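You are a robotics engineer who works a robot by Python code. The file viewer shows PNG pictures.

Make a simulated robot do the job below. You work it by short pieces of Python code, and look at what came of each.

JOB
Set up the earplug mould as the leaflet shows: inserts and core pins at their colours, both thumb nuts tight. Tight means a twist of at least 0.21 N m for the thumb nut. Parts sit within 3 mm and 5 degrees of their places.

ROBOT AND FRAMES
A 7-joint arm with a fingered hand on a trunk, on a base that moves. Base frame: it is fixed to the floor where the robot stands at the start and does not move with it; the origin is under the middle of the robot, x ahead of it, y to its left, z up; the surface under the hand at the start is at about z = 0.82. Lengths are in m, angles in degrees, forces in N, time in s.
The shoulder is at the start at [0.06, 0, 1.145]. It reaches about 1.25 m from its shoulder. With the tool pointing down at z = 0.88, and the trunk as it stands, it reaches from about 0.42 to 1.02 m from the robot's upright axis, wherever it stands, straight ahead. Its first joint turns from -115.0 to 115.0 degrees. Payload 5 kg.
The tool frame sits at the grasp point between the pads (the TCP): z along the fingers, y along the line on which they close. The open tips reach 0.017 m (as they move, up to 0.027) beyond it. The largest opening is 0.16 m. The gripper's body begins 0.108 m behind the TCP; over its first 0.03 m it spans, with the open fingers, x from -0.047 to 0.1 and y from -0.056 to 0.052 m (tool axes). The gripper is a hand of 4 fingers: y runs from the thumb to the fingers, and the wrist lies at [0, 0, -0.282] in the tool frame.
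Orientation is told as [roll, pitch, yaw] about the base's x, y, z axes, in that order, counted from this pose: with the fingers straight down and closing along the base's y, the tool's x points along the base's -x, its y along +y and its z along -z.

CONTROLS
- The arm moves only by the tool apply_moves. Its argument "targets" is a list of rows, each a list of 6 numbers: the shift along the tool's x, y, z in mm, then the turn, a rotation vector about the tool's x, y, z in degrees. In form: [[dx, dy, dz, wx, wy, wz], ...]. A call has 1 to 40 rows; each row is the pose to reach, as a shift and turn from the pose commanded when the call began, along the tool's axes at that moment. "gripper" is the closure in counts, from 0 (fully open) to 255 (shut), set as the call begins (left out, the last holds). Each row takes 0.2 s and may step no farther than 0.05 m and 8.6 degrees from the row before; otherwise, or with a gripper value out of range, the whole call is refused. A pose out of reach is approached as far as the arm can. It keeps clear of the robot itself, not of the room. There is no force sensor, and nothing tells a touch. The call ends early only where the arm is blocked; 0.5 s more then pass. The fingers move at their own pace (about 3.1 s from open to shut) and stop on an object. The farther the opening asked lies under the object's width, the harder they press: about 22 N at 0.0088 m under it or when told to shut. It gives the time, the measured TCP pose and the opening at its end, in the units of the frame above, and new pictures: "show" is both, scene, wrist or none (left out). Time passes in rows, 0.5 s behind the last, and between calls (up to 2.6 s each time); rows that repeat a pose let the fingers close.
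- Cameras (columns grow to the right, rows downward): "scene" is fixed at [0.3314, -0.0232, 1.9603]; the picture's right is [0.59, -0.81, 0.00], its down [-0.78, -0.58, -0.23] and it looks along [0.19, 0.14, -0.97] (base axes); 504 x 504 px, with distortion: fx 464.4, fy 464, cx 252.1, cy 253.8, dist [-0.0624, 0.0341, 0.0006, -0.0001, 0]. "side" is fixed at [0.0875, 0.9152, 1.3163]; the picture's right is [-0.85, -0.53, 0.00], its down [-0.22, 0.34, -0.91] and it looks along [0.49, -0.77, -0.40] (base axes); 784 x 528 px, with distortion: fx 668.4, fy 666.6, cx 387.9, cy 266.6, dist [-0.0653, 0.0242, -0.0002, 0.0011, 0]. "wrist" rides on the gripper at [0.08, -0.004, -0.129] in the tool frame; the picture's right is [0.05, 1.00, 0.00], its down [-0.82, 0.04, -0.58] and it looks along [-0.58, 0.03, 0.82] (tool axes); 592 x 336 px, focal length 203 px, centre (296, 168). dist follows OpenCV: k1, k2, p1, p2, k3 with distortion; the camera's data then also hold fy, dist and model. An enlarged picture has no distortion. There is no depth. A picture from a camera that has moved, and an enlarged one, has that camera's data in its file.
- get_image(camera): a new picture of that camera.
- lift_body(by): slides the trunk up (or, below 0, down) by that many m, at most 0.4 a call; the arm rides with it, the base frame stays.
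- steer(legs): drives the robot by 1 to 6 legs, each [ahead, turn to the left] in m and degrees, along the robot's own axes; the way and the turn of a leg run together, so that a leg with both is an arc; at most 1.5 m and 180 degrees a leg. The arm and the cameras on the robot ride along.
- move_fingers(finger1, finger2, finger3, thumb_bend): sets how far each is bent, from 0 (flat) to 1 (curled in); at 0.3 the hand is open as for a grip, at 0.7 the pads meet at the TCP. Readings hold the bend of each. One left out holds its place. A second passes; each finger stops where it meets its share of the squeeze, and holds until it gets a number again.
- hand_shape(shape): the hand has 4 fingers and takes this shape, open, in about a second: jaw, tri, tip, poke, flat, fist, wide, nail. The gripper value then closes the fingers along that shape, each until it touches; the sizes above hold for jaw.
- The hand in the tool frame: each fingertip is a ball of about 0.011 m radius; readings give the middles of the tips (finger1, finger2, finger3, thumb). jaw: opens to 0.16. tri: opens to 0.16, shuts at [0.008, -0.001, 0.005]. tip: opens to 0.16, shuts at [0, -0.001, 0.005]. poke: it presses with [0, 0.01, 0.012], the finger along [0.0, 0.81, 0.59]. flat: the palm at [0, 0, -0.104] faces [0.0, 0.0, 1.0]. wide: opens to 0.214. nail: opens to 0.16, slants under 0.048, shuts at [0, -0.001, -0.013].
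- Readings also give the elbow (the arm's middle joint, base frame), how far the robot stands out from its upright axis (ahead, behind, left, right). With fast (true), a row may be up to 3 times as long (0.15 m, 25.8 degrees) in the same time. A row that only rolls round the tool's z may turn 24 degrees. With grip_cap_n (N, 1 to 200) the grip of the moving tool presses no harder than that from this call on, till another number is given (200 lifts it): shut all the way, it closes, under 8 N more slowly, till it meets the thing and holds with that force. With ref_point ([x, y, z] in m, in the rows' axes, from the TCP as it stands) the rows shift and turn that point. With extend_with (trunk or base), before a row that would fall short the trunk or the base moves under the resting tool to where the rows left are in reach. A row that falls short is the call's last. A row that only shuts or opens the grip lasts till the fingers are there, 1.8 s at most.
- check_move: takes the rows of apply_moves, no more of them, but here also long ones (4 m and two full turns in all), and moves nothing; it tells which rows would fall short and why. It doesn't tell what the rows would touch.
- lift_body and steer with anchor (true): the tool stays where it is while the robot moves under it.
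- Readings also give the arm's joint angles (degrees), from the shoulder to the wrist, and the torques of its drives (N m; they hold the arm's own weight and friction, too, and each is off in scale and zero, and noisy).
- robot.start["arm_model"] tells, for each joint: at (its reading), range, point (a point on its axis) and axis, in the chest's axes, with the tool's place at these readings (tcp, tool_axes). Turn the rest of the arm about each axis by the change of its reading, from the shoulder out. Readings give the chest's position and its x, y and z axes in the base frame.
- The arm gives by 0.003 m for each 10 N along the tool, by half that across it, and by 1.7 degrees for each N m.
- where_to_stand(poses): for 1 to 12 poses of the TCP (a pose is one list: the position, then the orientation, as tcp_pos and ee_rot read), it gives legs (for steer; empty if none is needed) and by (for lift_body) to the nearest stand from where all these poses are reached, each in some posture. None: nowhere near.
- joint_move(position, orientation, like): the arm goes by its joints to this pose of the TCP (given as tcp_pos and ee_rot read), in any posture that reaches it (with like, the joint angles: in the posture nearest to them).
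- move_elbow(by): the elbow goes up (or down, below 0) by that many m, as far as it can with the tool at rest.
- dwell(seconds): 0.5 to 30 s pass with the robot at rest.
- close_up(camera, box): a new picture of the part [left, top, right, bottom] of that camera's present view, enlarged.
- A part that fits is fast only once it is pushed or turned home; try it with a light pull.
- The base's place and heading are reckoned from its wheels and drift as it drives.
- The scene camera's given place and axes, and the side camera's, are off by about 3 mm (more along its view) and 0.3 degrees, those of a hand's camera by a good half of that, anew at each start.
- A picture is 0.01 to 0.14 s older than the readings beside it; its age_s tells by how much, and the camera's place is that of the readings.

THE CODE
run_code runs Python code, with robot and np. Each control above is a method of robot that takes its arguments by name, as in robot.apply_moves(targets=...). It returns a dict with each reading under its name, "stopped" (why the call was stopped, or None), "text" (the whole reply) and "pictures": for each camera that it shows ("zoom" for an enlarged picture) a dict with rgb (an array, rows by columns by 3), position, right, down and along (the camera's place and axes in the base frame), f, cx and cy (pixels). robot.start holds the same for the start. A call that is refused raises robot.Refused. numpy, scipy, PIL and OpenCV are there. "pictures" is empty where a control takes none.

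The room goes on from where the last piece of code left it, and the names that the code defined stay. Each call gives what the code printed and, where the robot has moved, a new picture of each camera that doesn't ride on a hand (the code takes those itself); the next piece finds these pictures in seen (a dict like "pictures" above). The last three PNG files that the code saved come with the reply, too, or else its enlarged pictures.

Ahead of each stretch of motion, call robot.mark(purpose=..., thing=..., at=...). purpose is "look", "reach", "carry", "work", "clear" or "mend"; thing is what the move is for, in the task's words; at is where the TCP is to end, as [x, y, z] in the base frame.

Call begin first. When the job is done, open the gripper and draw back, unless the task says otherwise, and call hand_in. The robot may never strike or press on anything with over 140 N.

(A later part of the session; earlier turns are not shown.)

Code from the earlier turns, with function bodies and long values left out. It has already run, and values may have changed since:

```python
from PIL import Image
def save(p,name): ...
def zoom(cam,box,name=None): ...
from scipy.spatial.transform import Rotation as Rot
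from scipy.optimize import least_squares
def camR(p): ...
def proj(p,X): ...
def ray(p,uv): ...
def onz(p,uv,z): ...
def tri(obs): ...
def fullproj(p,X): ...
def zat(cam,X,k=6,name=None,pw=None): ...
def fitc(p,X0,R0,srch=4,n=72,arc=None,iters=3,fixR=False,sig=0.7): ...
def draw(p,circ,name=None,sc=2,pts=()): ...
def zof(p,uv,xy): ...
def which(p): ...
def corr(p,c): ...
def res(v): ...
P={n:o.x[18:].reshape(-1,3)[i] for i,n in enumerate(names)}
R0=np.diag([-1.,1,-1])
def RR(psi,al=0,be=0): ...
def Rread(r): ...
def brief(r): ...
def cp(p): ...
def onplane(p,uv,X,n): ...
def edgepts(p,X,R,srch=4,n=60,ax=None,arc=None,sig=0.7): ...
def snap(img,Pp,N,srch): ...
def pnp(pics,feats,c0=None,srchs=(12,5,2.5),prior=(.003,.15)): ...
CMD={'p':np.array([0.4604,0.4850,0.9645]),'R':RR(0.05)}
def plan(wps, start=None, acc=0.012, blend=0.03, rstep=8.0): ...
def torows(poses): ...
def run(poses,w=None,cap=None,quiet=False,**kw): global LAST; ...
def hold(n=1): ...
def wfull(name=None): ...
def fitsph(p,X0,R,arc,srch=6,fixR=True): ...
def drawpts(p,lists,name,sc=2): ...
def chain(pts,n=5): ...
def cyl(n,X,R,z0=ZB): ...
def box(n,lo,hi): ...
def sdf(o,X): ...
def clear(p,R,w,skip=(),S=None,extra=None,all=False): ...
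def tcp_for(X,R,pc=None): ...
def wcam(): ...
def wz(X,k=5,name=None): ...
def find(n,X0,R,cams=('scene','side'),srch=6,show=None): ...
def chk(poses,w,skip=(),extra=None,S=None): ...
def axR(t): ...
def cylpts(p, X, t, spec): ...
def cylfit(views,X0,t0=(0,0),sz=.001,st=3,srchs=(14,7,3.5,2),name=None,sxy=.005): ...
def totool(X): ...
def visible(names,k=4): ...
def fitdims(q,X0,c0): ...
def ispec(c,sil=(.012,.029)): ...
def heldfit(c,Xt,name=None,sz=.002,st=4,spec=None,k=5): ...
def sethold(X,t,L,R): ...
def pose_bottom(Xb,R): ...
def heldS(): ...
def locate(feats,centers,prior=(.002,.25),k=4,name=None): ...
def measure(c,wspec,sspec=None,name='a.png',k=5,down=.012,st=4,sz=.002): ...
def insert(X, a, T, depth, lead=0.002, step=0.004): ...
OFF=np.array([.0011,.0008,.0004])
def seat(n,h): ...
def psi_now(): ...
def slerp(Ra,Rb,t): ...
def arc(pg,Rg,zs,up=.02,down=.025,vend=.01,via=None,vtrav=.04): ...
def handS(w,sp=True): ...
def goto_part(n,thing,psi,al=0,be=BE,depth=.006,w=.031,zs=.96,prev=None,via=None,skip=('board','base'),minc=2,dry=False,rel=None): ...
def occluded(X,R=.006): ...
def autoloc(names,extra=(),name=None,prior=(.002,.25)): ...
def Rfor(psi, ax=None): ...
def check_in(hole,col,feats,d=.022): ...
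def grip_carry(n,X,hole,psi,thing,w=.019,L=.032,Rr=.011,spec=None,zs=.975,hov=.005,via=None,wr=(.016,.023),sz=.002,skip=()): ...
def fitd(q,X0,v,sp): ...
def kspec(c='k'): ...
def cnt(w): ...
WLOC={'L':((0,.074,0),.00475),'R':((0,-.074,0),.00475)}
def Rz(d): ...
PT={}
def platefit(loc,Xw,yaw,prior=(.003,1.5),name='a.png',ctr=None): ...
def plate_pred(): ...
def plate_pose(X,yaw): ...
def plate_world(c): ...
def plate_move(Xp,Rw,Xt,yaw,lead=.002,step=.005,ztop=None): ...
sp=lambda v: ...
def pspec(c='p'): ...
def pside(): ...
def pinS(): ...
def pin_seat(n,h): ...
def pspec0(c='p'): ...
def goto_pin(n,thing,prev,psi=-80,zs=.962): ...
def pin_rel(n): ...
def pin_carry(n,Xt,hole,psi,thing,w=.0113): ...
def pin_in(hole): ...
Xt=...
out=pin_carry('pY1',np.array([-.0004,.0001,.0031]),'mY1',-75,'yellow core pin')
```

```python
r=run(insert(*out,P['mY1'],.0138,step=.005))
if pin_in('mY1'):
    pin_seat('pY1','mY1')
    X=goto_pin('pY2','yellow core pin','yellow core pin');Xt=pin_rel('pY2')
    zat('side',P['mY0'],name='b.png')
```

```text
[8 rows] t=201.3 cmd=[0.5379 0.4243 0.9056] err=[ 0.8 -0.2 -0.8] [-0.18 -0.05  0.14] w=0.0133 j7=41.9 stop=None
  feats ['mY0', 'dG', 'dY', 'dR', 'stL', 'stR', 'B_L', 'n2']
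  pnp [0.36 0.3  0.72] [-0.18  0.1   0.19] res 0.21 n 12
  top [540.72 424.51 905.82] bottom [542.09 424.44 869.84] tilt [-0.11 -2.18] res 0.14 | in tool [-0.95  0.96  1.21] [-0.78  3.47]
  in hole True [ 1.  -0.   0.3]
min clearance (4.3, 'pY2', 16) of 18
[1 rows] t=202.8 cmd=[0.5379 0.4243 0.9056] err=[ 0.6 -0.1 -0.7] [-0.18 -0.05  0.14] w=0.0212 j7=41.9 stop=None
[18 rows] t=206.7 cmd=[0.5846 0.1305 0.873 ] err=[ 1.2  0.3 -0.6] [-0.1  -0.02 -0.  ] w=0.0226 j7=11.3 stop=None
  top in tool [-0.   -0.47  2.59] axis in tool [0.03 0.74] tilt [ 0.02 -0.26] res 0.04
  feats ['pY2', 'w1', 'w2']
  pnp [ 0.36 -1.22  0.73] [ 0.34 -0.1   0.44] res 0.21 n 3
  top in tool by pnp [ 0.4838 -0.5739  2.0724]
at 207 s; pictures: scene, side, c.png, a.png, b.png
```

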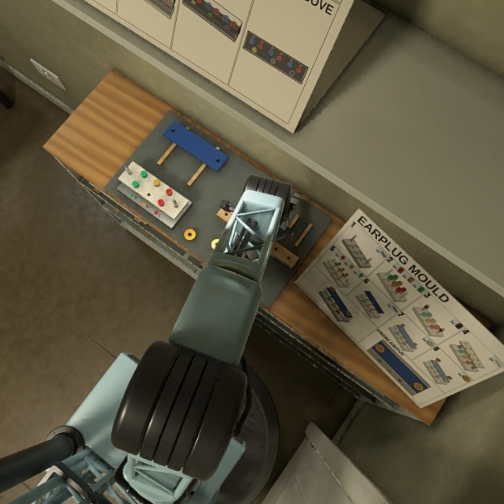

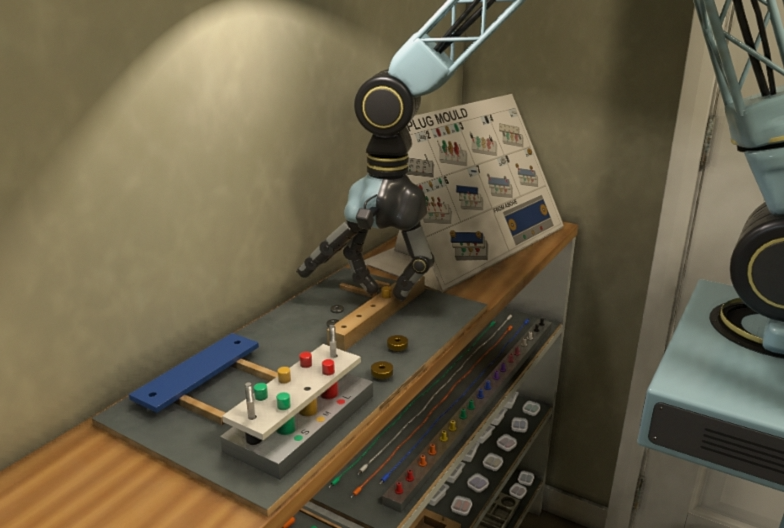

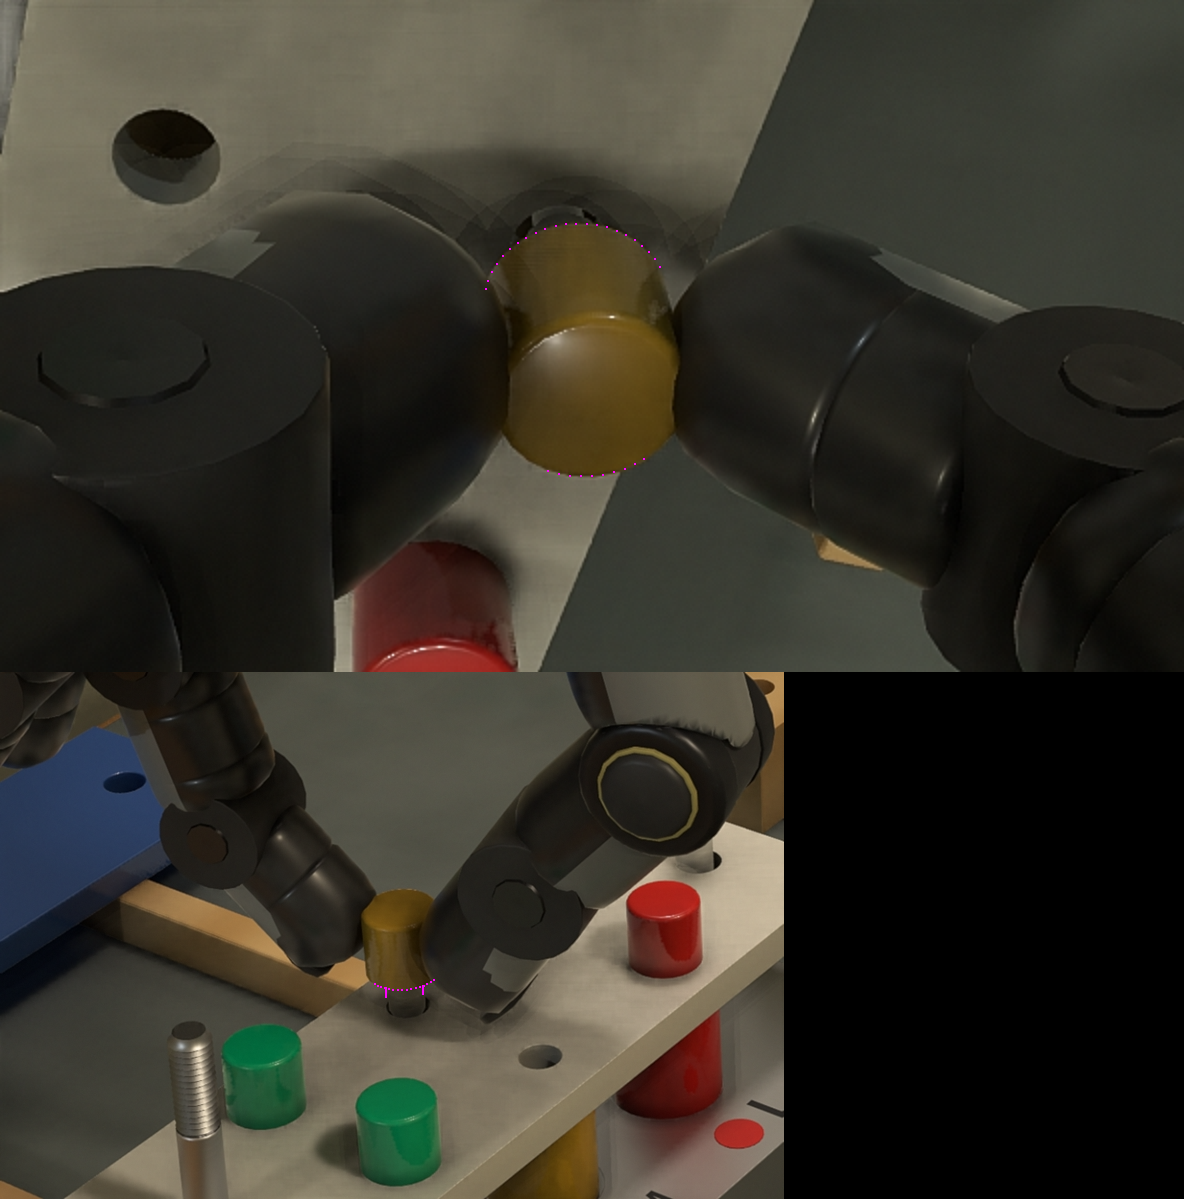

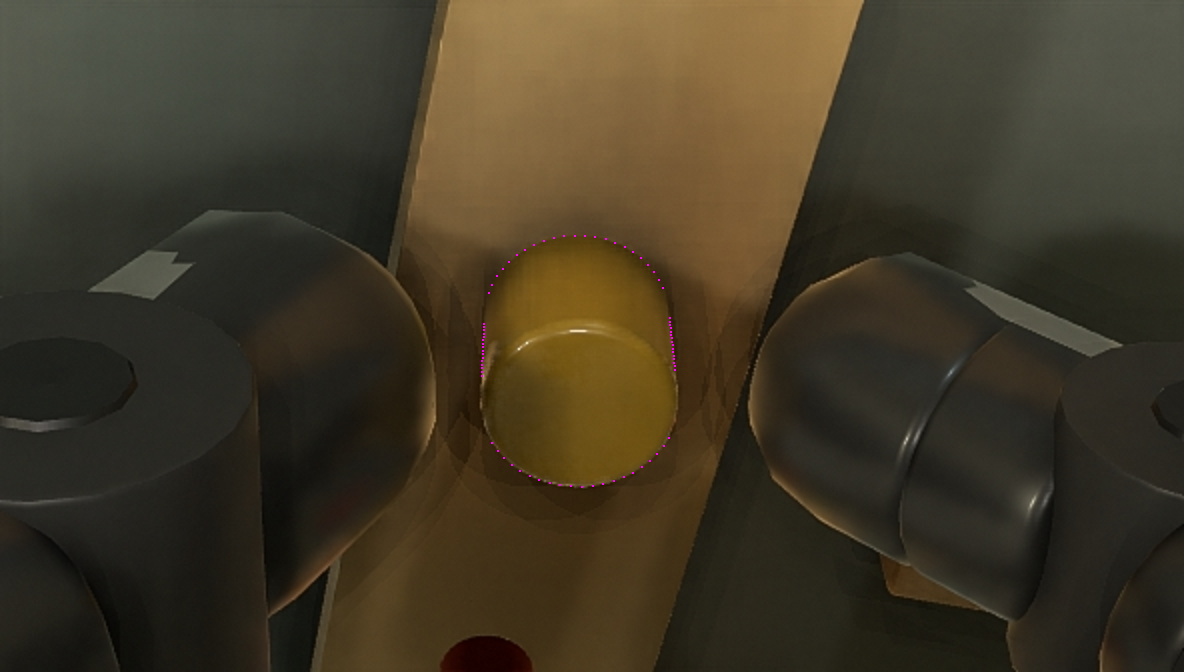

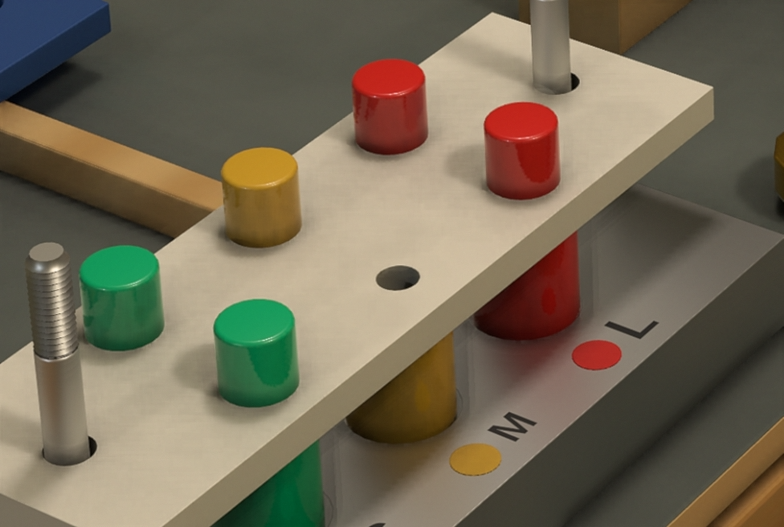

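```python
out=pin_carry('pY2',np.array([.0002,-.0005,.0024]),'mY0',-42,'yellow core pin')
```

```text
[2 rows] t=208.0 cmd=[0.5846 0.1305 0.8725] err=[ 1.2  0.1 -0.3] [-0.08 -0.12  0.  ] w=0.0135 j7=11.3 stop=None
  tips [0.0002, 0.0168, 0.0066] [-0.0002, -0.0188, 0.004] [0.07, 0.67, 0.08, 0.66]
  top in tool [-0.16  1.27  1.85] axis in tool [-1.65  4.51] tilt [1.02 3.75] res 0.16
min clearance (3.8, 'white', 14) of 15
[20 rows] t=212.5 cmd=[0.5053 0.4225 0.9252] err=[ 0.5 -0.3 -1.6] [ 0.22  0.08 -0.  ] w=0.0124 j7=7.2 stop=None
  feats ['dG', 'dY', 'dR', 'stL', 'stR', 'B_R']
  pnp [ 0.79 -0.92  0.93] [0.17 0.2  0.08] res 0.2 n 8
  top [507.78 422.88 924.21] bottom [506.29 423.61 888.25] tilt [1.16 2.38] res 0.4 | in tool [-0.68  0.62  1.95] [-2.28  3.01]
[0.5076 0.4243 0.8835]
at 213 s; pictures: scene, side, b.png, c.png, a.png
```

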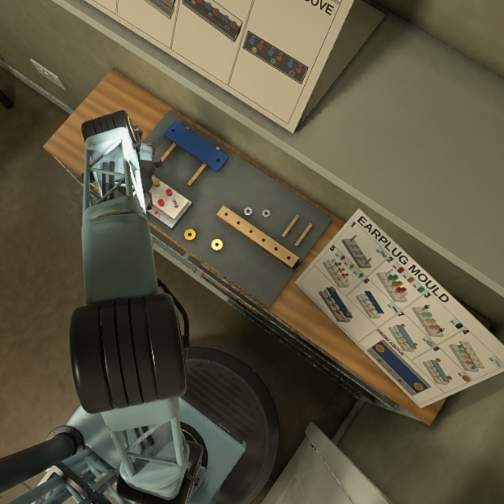

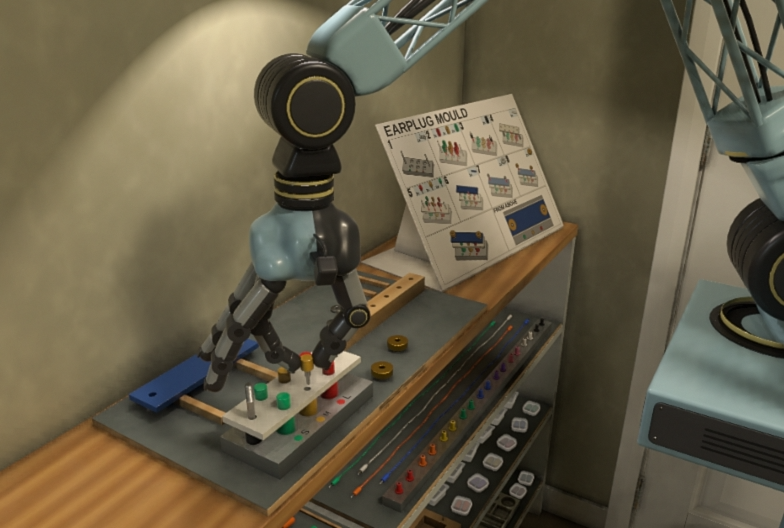

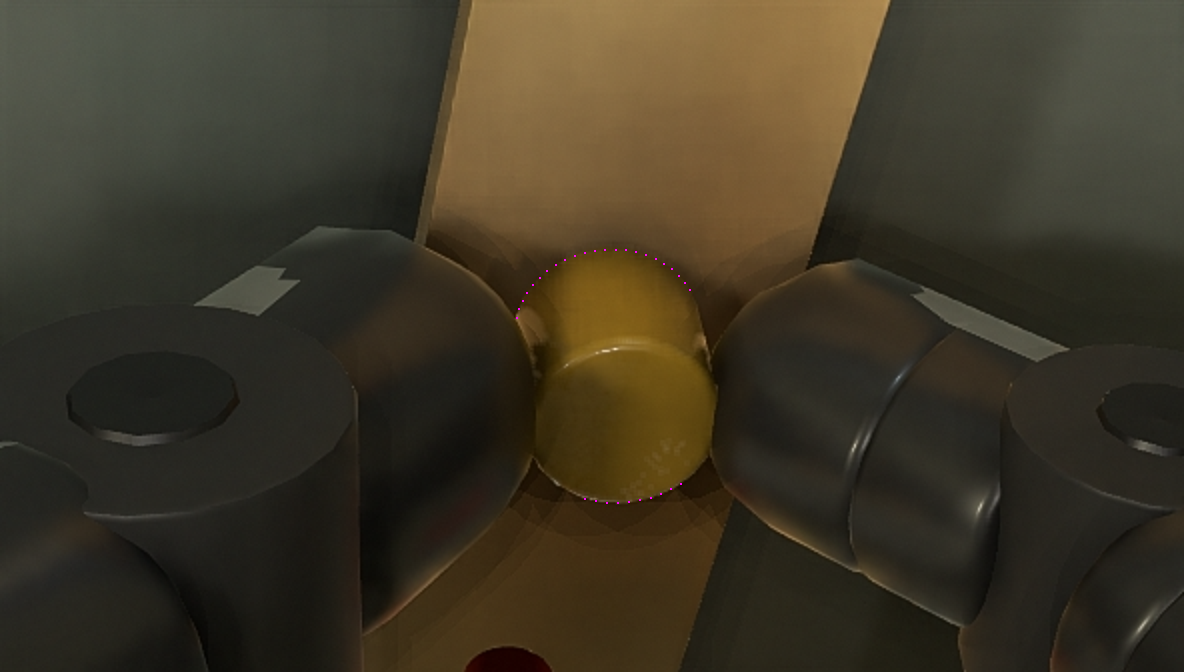

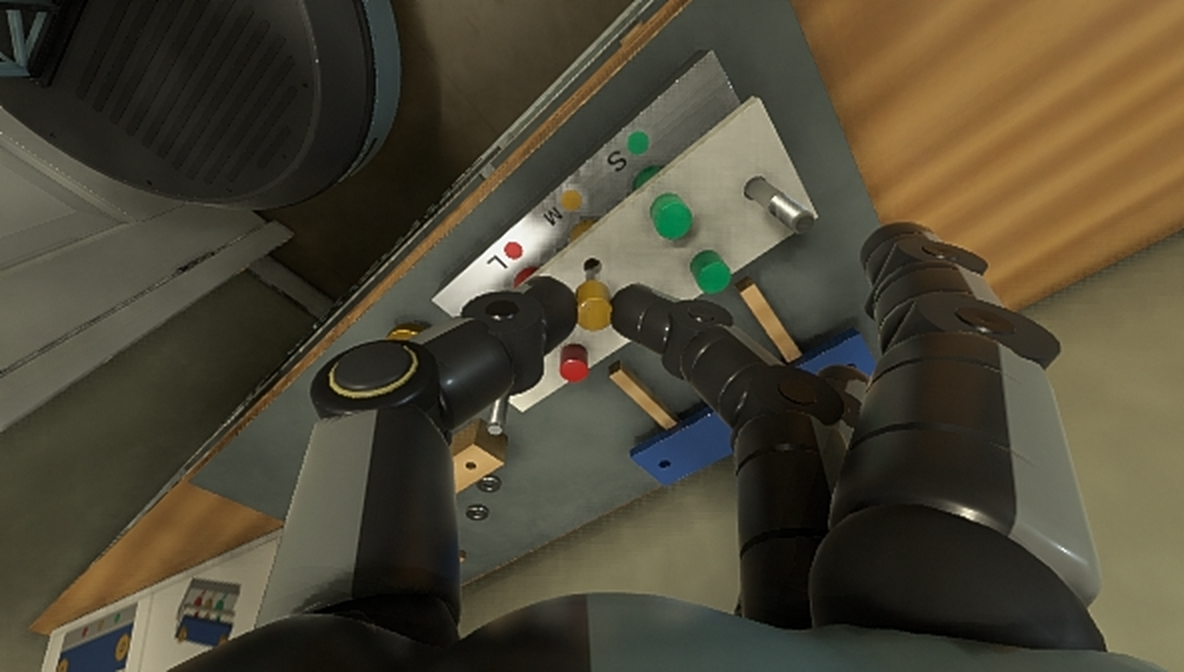

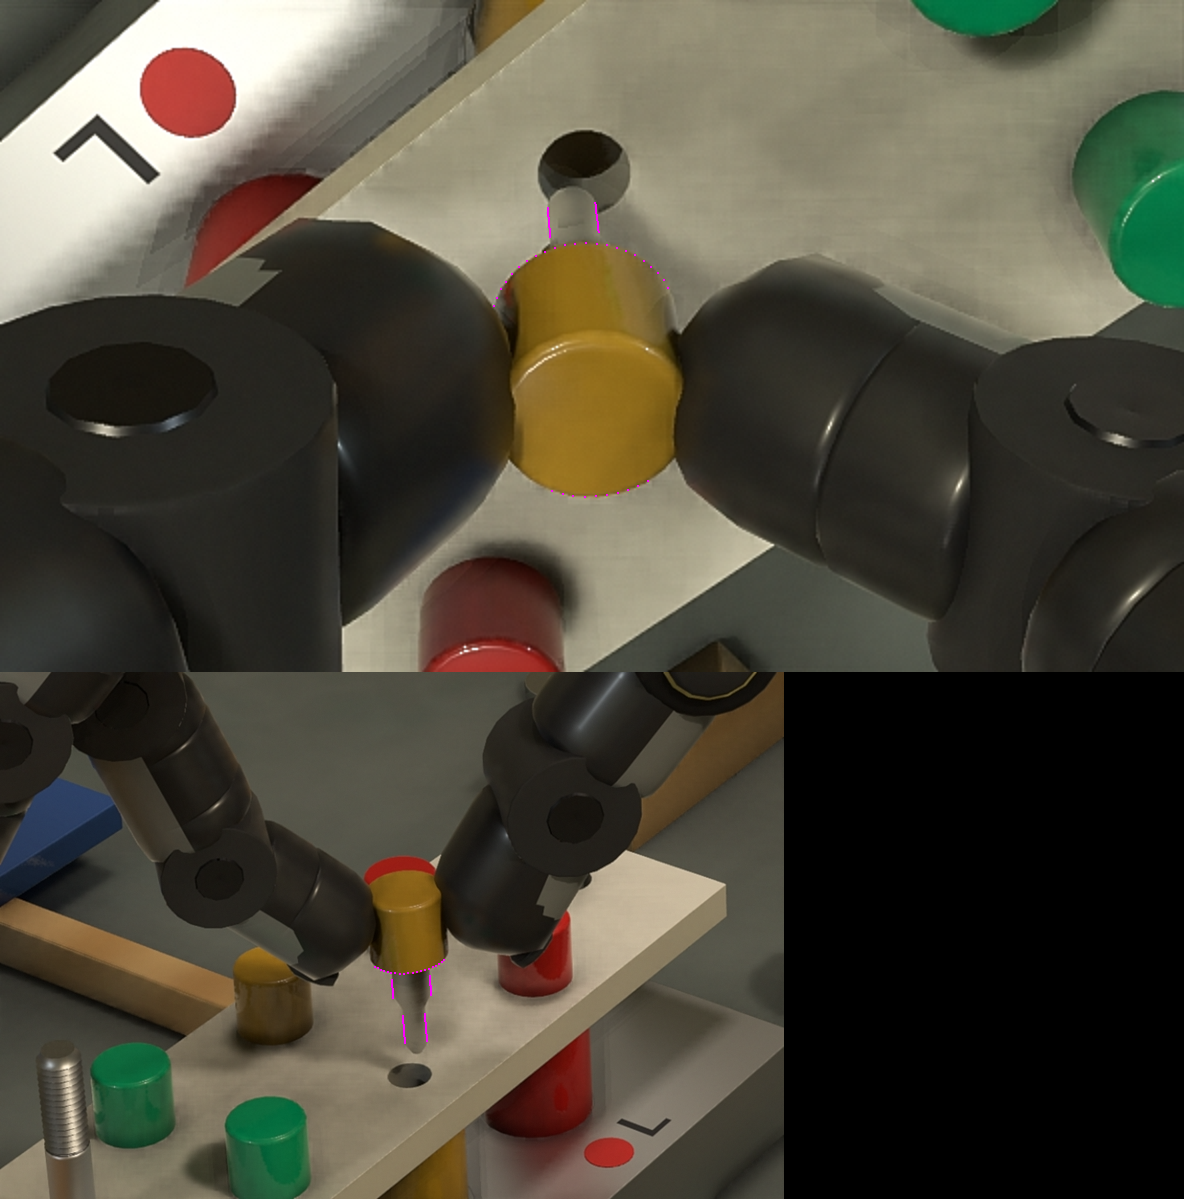

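```python
r=run(insert(*out,P['mY0'],.0152,step=.005))
BC=(P['B_L']+P['B_R'])/2;BY=np.degrees(np.arctan2(-(P['B_L']-P['B_R'])[0],(P['B_L']-P['B_R'])[1]))
if pin_in('mY0'):
    pin_seat('pY2','mY0')
    robot.mark(purpose='clear',thing='yellow core pin',at=list(CMD['p']));run(hold(1),w=.0225)
    Rg=RR(BY,3.5,-.7);R_=CMD['R'];p0=CMD['p'];pg=np.r_[BC[0]-.004,BC[1],.905]-OFF
    ps=plan([(p0+[0,0,.025],R_,.014,.01),(p0+[.01,0,.05],R_,.03,.03),(pg+[-.03,0,.04],Rg,.035,.03),(pg,Rg,.025)],acc=.009)
    m=chk(ps,.0225,skip=('board','white'),S=handS(.0225,False));print([clear(p+OFF,R,.0225,S=handS(.0225,False)) for p,R in ps])
    if m>2:
        robot.mark(purpose='reach',thing='blue plate',at=[BC[0],BC[1],.848]);run(ps)
        LAST=robot.hand_shape(shape='wide');brief(LAST)
        pz=cp(zat('side',P['mY0'],name='b.png'))
        for n in ['pG1','pG2','pY1','pY2','pR1','pR2']:
            X,t,e=cylfit([(pz,[('ring',.00745,.0003,(100,260)),('sil',.00745,.002,.012),('ring',.00745,.0138,(-75,75))]),(cp(zat('scene',P[n])),[('ring',.00745,.0003,(100,260))])][:1],P[n],sz=.0005,st=2,sxy=.001,srchs=(6,3,2));print(n,((X-P[n])*1e3).round(2),np.degrees(t).round(1),round(e,2))
```

```text
[7 rows] t=214.4 cmd=[0.5051 0.4239 0.9052] err=[-1.2  0.3 -0.3] [-0.2  -0.04 -0.09] w=0.0113 j7=11.4 stop=None
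  feats ['dG', 'dY', 'dR', 'stL', 'stR', 'B_R']
  pnp [-0.14  0.16 -0.28] [-0.24  0.06  0.03] res 0.19 n 8
  top [506.89 424.69 902.95] bottom [507.26 424.12 866.96] tilt [-0.92 -0.59] res 0.19 | in tool [-0.4   0.73  2.58] [-1.6   3.08]
  in hole True [-0.5  0.  -2.5]
[1 rows] t=215.9 cmd=[0.5051 0.4239 0.9052] err=[-1.1  0.4 -0.1] [-0.2  -0.04 -0.09] w=0.0199 j7=11.4 stop=None
min clearance (5.2, 'xmY0', 0) of 14
[(5.2, 'xmY0'), (12.6, 'xmY0'), (21.9, 'xmY0'), (32.4, 'xmY0'), (36.5, 'xmR0'), (34.3, 'xmR1'), (40.2, 'xmR1'), (58.5, 'xmR1'), (68.4, 'wall'), (51.2, 'wall'), (32.6, 'wall'), (20.3, 'wall'), (13.2, 'wall'), (10.9, 'wall')]
[14 rows] t=219.1 cmd=[0.6852 0.4251 0.9046] err=[ 0.  -0.4 -0.6] [ 0.1   0.3  -0.01] w=0.02 j7=-37.8 stop=None
t 220.0 tcp [0.6852, 0.4248, 0.904] rot [0.8, -3.3, 0.3] w 0.1696 stop None
  j [-12.3, 39.1, 34.3, 85.4, -26.0, 60.3, -37.7] el [0.3904, 0.0967, 1.3589] tq [1.32, -33.62, 3.93, -13.03, 0.06, 0.01, 0.43]
  tips [[0.0303, 0.1156, -0.0088], [-0.0001, 0.1119, -0.0069], [-0.0297, 0.1163, -0.0088], [-0.0008, -0.1141, -0.0106]] bend [0.1, 0.14, 0.1, 0.35]
pG1 [ 4.07 -2.95 -3.64] [-1.  -1.1] 0.22
pG2 [ 1.34  0.05 -0.55] [-0.5  0.2] 0.18
pY1 [ 0.8   0.03 -0.22] [-0.5 -0.1] 0.19
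pY2 [ 2.6  -3.02 -2.92] [-1.2 -1.2] 0.22
pR1 [ 0.53 -0.09 -0.53] [-0.7 -0.2] 0.19
pR2 [ 3.78 -4.99 -3.83] [-1.2 -1. ] 0.19
at 220 s; pictures: scene, side, c.png, b.png
```

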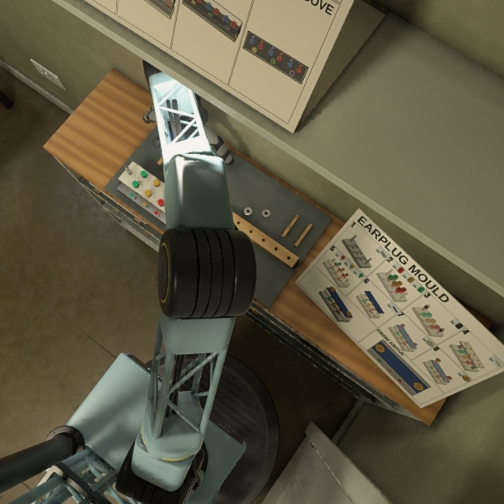

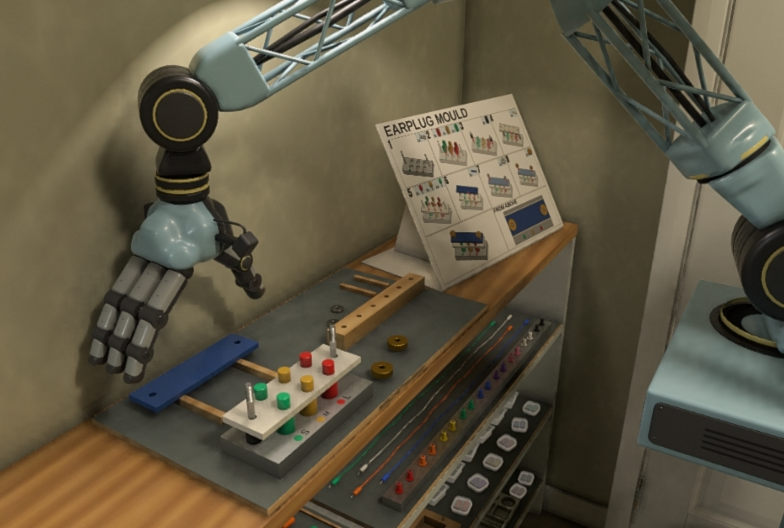

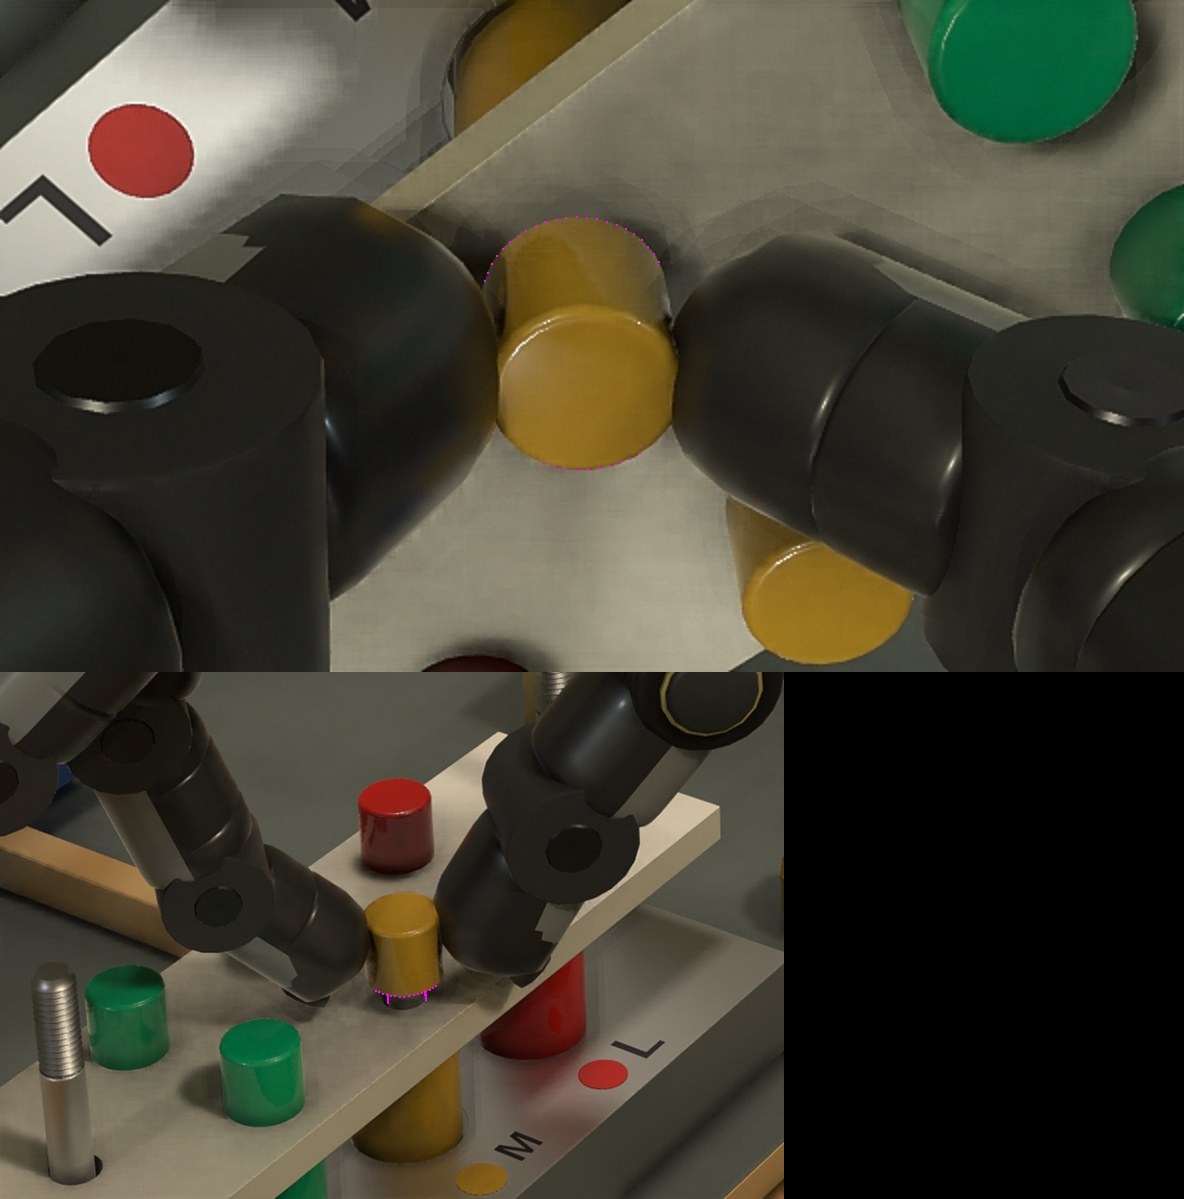

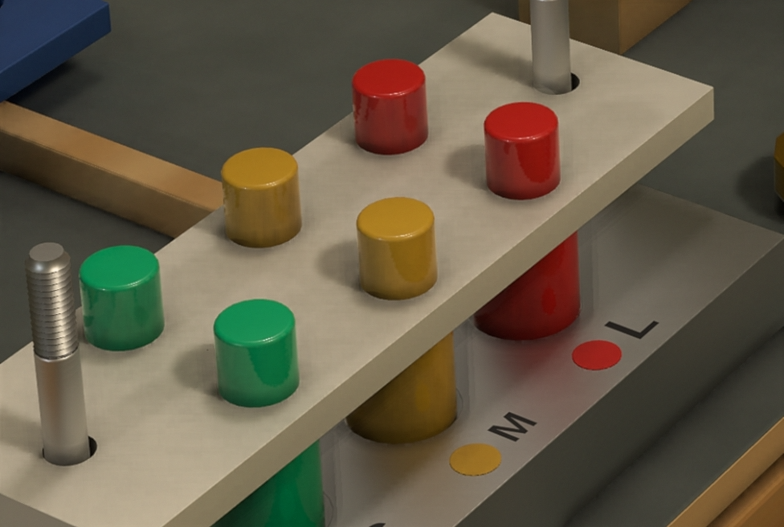

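```python
pz=cp(zat('side',P['mY0']));pc_=cp(zat('scene',P['mY0'],name='b.png'))
for n in ['pG1','pG2','pY1','pY2','pR1','pR2']:
    X,t,e=cylfit([(pz,[('ring',.0074,.0003,(100,260)),('sil',.0074,.002,.012),('ring',.0074,.0138,(-75,75))]),(pc_,[('ring',.0074,.0003,(100,260)),('ring',.0074,.0138,(-60,60))])],P[n],sz=.002,st=2,sxy=.002,srchs=(6,3,2));print(n,((X-P[n])*1e3).round(2),np.degrees(t).round(1),round(e,2))
pg=np.r_[BC[:2],.8478]-OFF+[-.0003,.0010,0]
r=run(plan([(pg+[0,0,.015],CMD['R'],.02,.005),(pg,CMD['R'],.008)],acc=.007),w=.2);brief(r)
wfull('c.png');zat('side',CMD['p']+[0,0,.02],k=2.6,name='a.png');
```

```text
pG1 [ 0.73  0.53 -0.17] [ 0.3 -0.4] 0.2
pG2 [ 0.75  0.49 -0.11] [-0.4 -0.4] 0.22
pY1 [ 0.55  0.15 -0.09] [-0.3 -0.6] 0.2
pY2 [-0.09  0.04 -0.13] [-0.2 -0.7] 0.2
pR1 [ 0.84 -0.53 -0.93] [-1.1 -0.9] 0.17
pR2 [ 0.17 -0.57 -0.13] [-0.  -0.6] 0.19
[7 rows] t=222.1 cmd=[0.6889 0.4261 0.8474] err=[ 1.1  0.2 -0.5] [ 0.1   0.2  -0.01] w=0.2012 j7=-36.4 stop=None
t 222.1 tcp [0.69, 0.4263, 0.8469] rot [0.8, -3.3, 0.3] w 0.2012 stop None
  j [-13.4, 42.4, 32.4, 87.0, -27.8, 55.5, -36.4] el [0.4097, 0.1076, 1.3407] tq [1.47, -34.81, 2.9, -11.64, -0.01, -0.08, 0.39]
  tips [[0.0293, 0.1117, -0.0063], [0.0004, 0.1103, -0.007], [-0.0297, 0.1114, -0.0064], [0.0002, -0.1115, -0.0098]] bend [0.15, 0.15, 0.15, 0.0]
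at 222 s; pictures: scene, side, b.png, c.png, a.png
```

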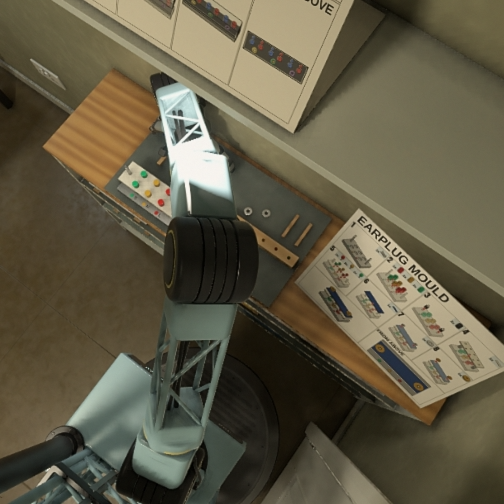

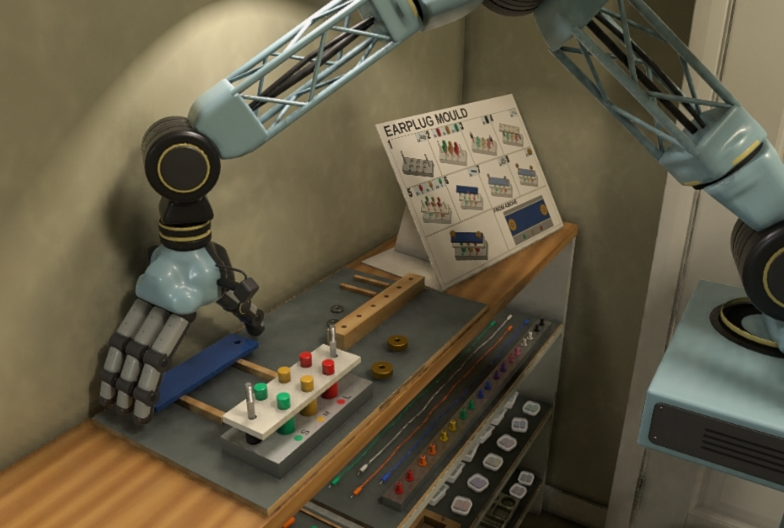

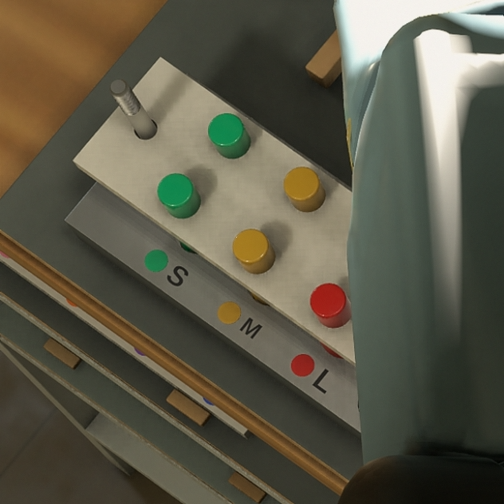

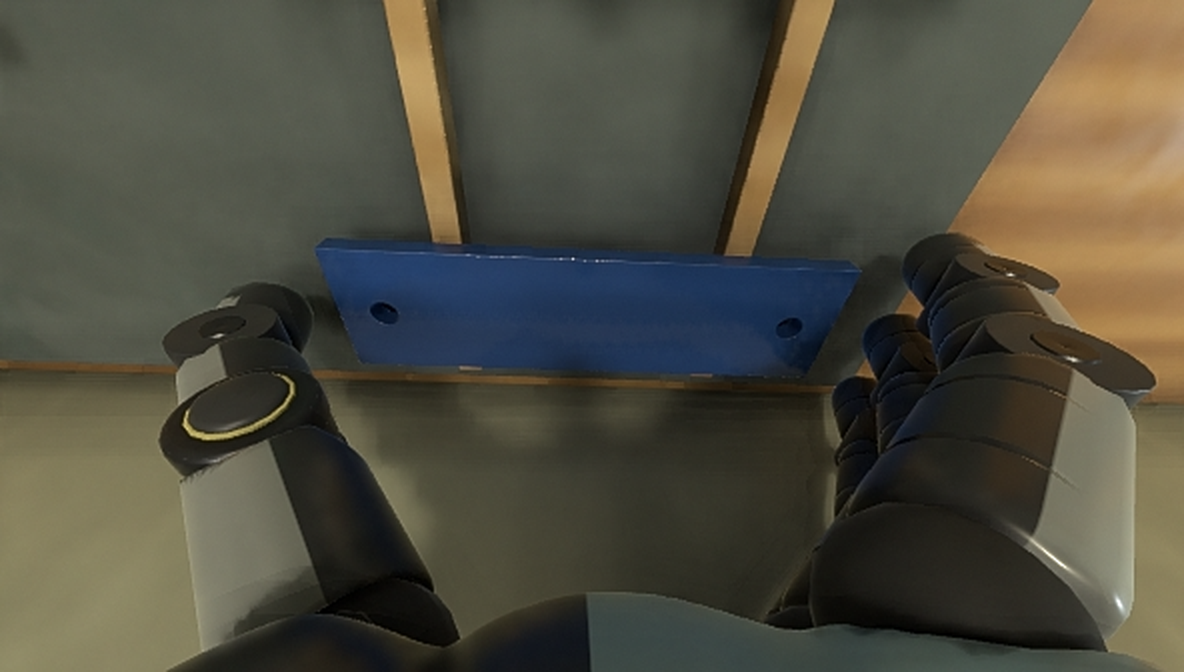

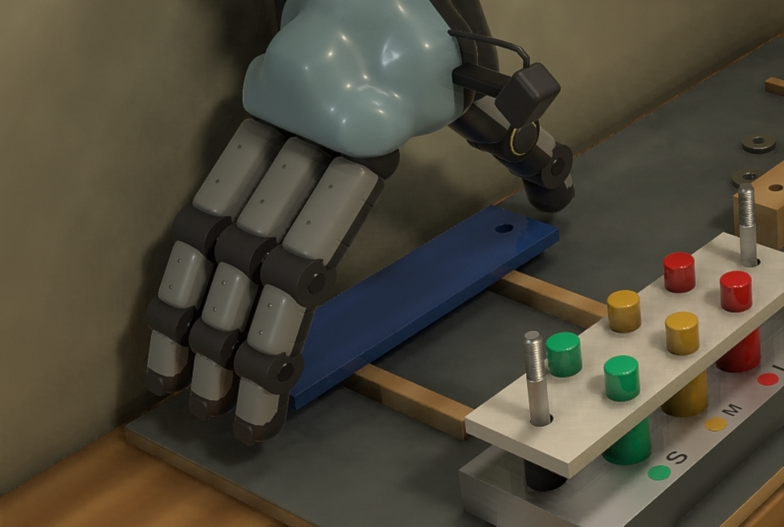

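```python
print(WLOC, PT, CMD, BC, BY)
wfull('w.png')
```

```text
{'L': ((0, 0.074, 0), 0.00475), 'R': ((0, -0.074, 0), 0.00475), 'G0': ((-0.0165, 0.04, 0), 0.00415), 'Y0': ((-0.0165, 0, 0), 0.00415), 'R0': ((-0.0165, -0.04, 0), 0.00415), 'G1': ((0.0165, 0.04, 0), 0.00415), 'Y1': ((0.0165, 0, 0), 0.00415), 'R1': ((0.0165, -0.04, 0), 0.00415)} {'p': array([0.0003, 0.0009, 0.0183]), 'R': array([[-0.9999, -0.0064,  0.0108],
       [-0.0063,  0.9999,  0.0136],
       [-0.0109,  0.0136, -0.9998]])} {'p': array([0.6889, 0.4261, 0.8474]), 'R': array([[-0.9981, -0.0062,  0.061 ],
       [-0.0054,  0.9999,  0.0125],
       [-0.061 ,  0.0122, -0.9981]])} [0.6903 0.4259 0.8517] 0.3118833314967891
at 222 s; pictures: w.png
```

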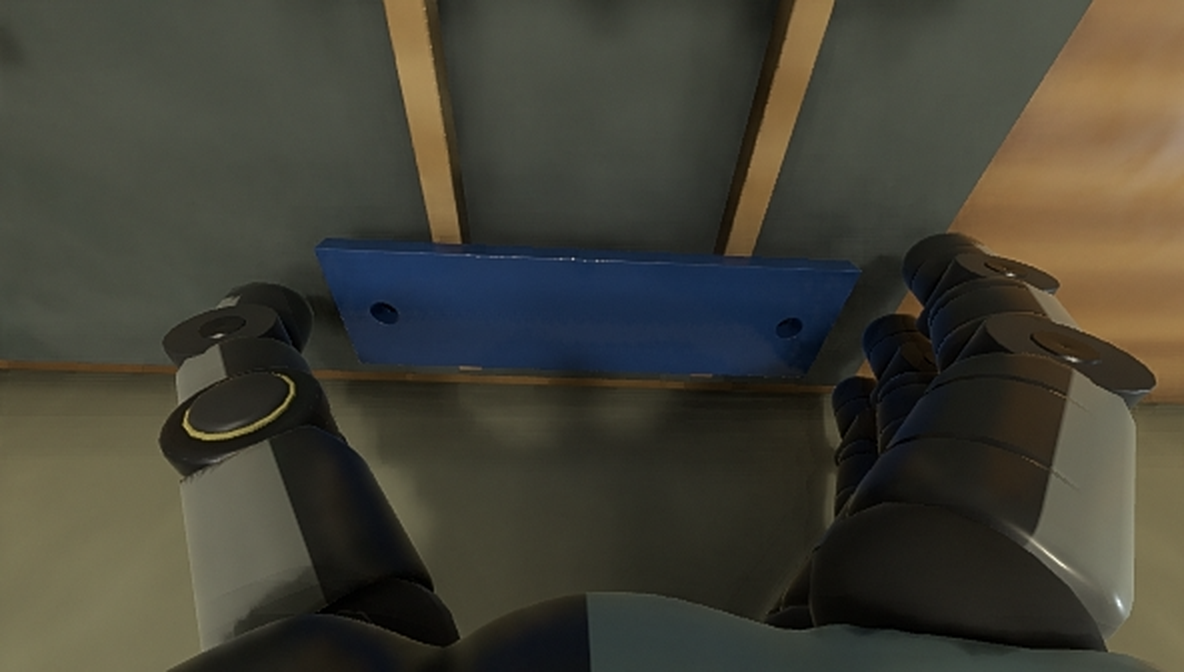

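```python
BD=dict(hx=.025,hy=.09,t=.008)
def blines(d=BD):
    hx,hy,t=d['hx'],d['hy'],d['t']
    return [((-hx,-hy+.004,0),(-hx,hy-.004,0)),((-hx,-hy+.004,-t),(-hx,hy-.004,-t)),((hx,-hy+.004,0),(hx,hy-.004,0)),((-hx+.003,hy,0),(hx-.003,hy,0)),((-hx+.003,-hy,0),(hx-.003,-hy,0))]
def bdraw(pics,X,R,name):
    M=Image.new('RGB',(1184,672));th=np.linspace(0,2*np.pi,24)
    for i,p in enumerate(pics[:4]):
        L=[proj(p,X+np.linspace(a,b,30)@R.T) for a,b in blines()]+[proj(p,X+(np.c_[.00475*np.cos(th),y+.00475*np.sin(th),0*th])@R.T) for y in(.074,-.074)]
        M.paste(drawpts(p,L,None,sc=1),((i%2)*592,(i//2)*336))
    M.save(name)
pics=[wz(BC+np.array(v),k=4) for v in [(0,.06,0),(0,-.06,0),(0,0,0)]]
bdraw(pics,BC,Rz(BY),'a.png')
```

```text
at 222 s; pictures: a.png
```

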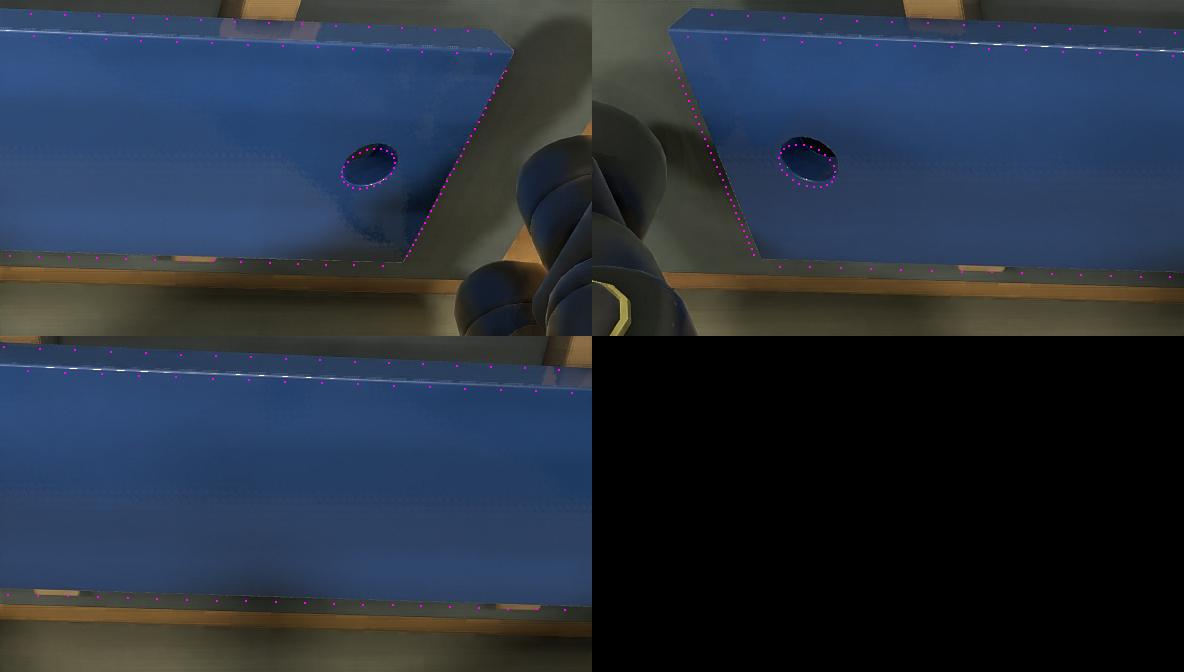

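```python
def bfit(Xw,Rw,prior=(.003,1.5),name='a.png',dims=False,srchs=(12,6,3,2),pics=None):
    pics=pics or [wz(Xw+Rw@np.array(v),k=4) for v in [(0,.06,0),(0,-.06,0),(0,0,0)]]
    v=np.zeros(9);th=np.linspace(0,2*np.pi,40,endpoint=False)
    def model(v):
        d=dict(hx=BD['hx']+v[6],hy=BD['hy']+v[7],t=BD['t']+v[8])
        L=[np.linspace(a,b,n) for (a,b),n in zip(blines(d),(60,60,60,30,30))]+[np.c_[.00475*np.cos(th),y+.00475*np.sin(th),0*th] for y in(.074,-.074)]
        R=Rot.from_rotvec(v[3:6]).as_matrix()@Rw
        return [Xw+v[:3]+l@R.T for l in L],Xw+v[:3],R
    for sr in srchs:
        D=[];L,_,_=model(v)
        for p in pics:
            for i,l in enumerate(L):
                Pp=proj(p,l);T=np.gradient(Pp,axis=0);T/=np.linalg.norm(T,axis=1)[:,None];N=np.c_[T[:,1],-T[:,0]]
                E,w=snap(p['_g'],Pp,N,min(sr,8) if i<2 else sr);k=(w>.3)&(Pp[:,0]>5)&(Pp[:,0]<587)&(Pp[:,1]>5)&(Pp[:,1]<331)
                if k.sum()>5:D.append((p,i,k,E[k],N[k],w[k]))
        def res(v):
            L,_,_=model(v)
            return np.concatenate([w*np.sum((proj(p,L[i][k])-E)*N,1) for p,i,k,E,N,w in D]+[v/np.r_[[prior[0]]*3,[np.radians(prior[1])]*3,[.002 if dims else 1e-6]*3]*.5])
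        o=least_squares(res,v,loss='cauchy',f_scale=max(.4,sr/8),x_scale=1e-3);v=o.x
    _,X,R=model(v)
    print('  X',(X*1e3).round(2),Rot.from_matrix(R).as_euler('xyz',degrees=True).round(2),'dims',(v[6:]*1e3).round(2),'res',np.median(abs(o.fun)).round(2))
    PT['p']=totool(X);PT['R']=CMD['R'].T@R
    print('  plate in tool',(PT['p']*1e3).round(2),Rot.from_matrix(R0.T@PT['R']).as_euler('xyz',degrees=True).round(2))
    if name:bdraw(pics,X,R,name)
    return X,R,v
X,R,v=bfit(BC,Rz(BY),dims=True,pics=pics)
X,R,v=bfit(BC,Rz(BY),dims=False,pics=pics)
```

```text
  X [689.89 426.15 850.76] [ 0.17 -0.35  0.2 ] dims [-0.32  0.03  0.38] res 0.2
  plate in tool [-0.08 -0.67 -2.97] [-0.54  3.15 -0.15]
  X [689.98 426.15 850.72] [0.19 0.5  0.2 ] dims [-0. -0.  0.] res 0.22
  plate in tool [-0.17 -0.67 -2.93] [-0.52  4.   -0.16]
at 222 s; pictures: a.png
```

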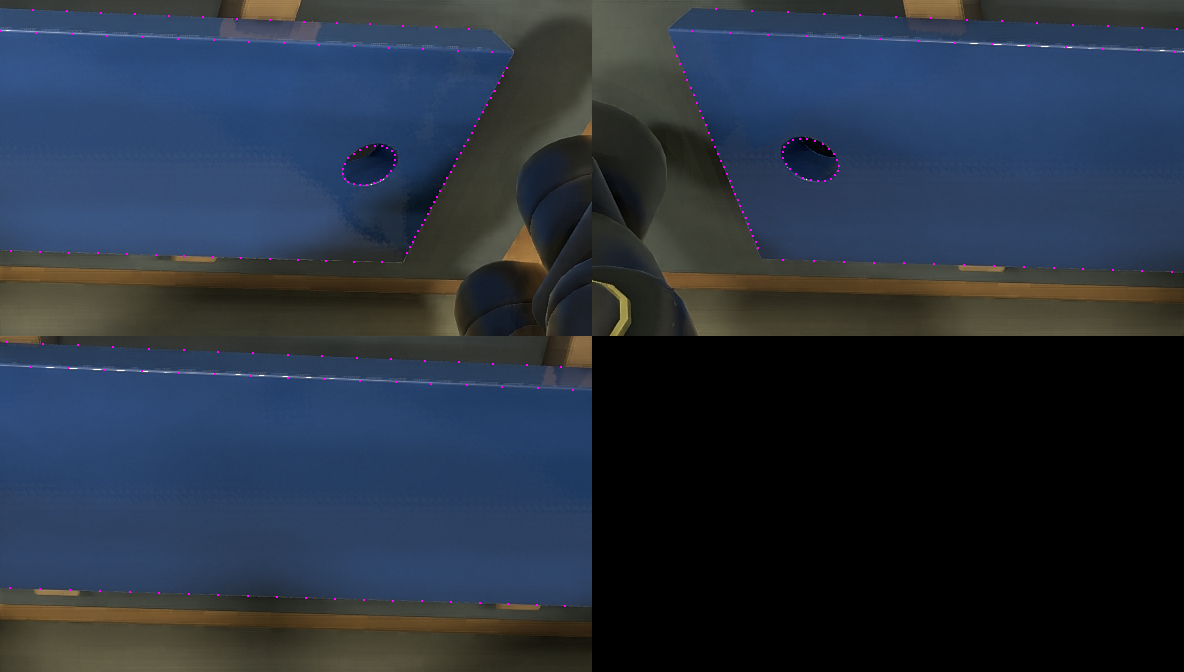

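```python
BD['hx']-=.00015;BD['t']+=.0003
X0b,R0b,_=bfit(BC,Rz(BY),pics=pics,name=None)
robot.mark(purpose='reach',thing='blue plate',at=list(CMD['p']))
r=run(hold(1),w=.172,cap=12);brief(r)
Xb,Rb,_=bfit(X0b,R0b);wfull('w.png');
```

```text
X [689.97 426.14 850.74] [0.2  0.15 0.22] dims [-0.  0. -0.] res 0.21
  plate in tool [-0.16 -0.68 -2.94] [-0.51  3.65 -0.13]
[1 rows] t=223.6 cmd=[0.6889 0.4261 0.8474] err=[ 1.2 -2.3  1.1] [ 0.1   0.2  -0.01] w=0.1752 j7=-36.4 stop=None
t 223.6 tcp [0.6901, 0.4238, 0.8485] rot [0.8, -3.3, 0.3] w 0.1752 stop None
  j [-13.4, 42.3, 32.4, 86.9, -27.8, 55.6, -36.4] el [0.409, 0.1054, 1.3407] tq [1.27, -33.59, 4.41, -11.14, 0.16, -0.37, 0.35]
  tips [[0.0304, 0.0977, 0.0022], [0.0, 0.0991, 0.0023], [-0.0305, 0.0969, 0.003], [0.0001, -0.1008, -0.0008]] bend [0.25, 0.24, 0.26, 0.2]
  X [689.75 427.16 849.63] [ 0.35 -0.12  0.32] dims [-0.09 -0.    0.  ] res 0.21
  plate in tool [ 0.12  0.33 -1.84] [-0.35  3.38 -0.04]
at 224 s; pictures: scene, side, a.png, w.png
```

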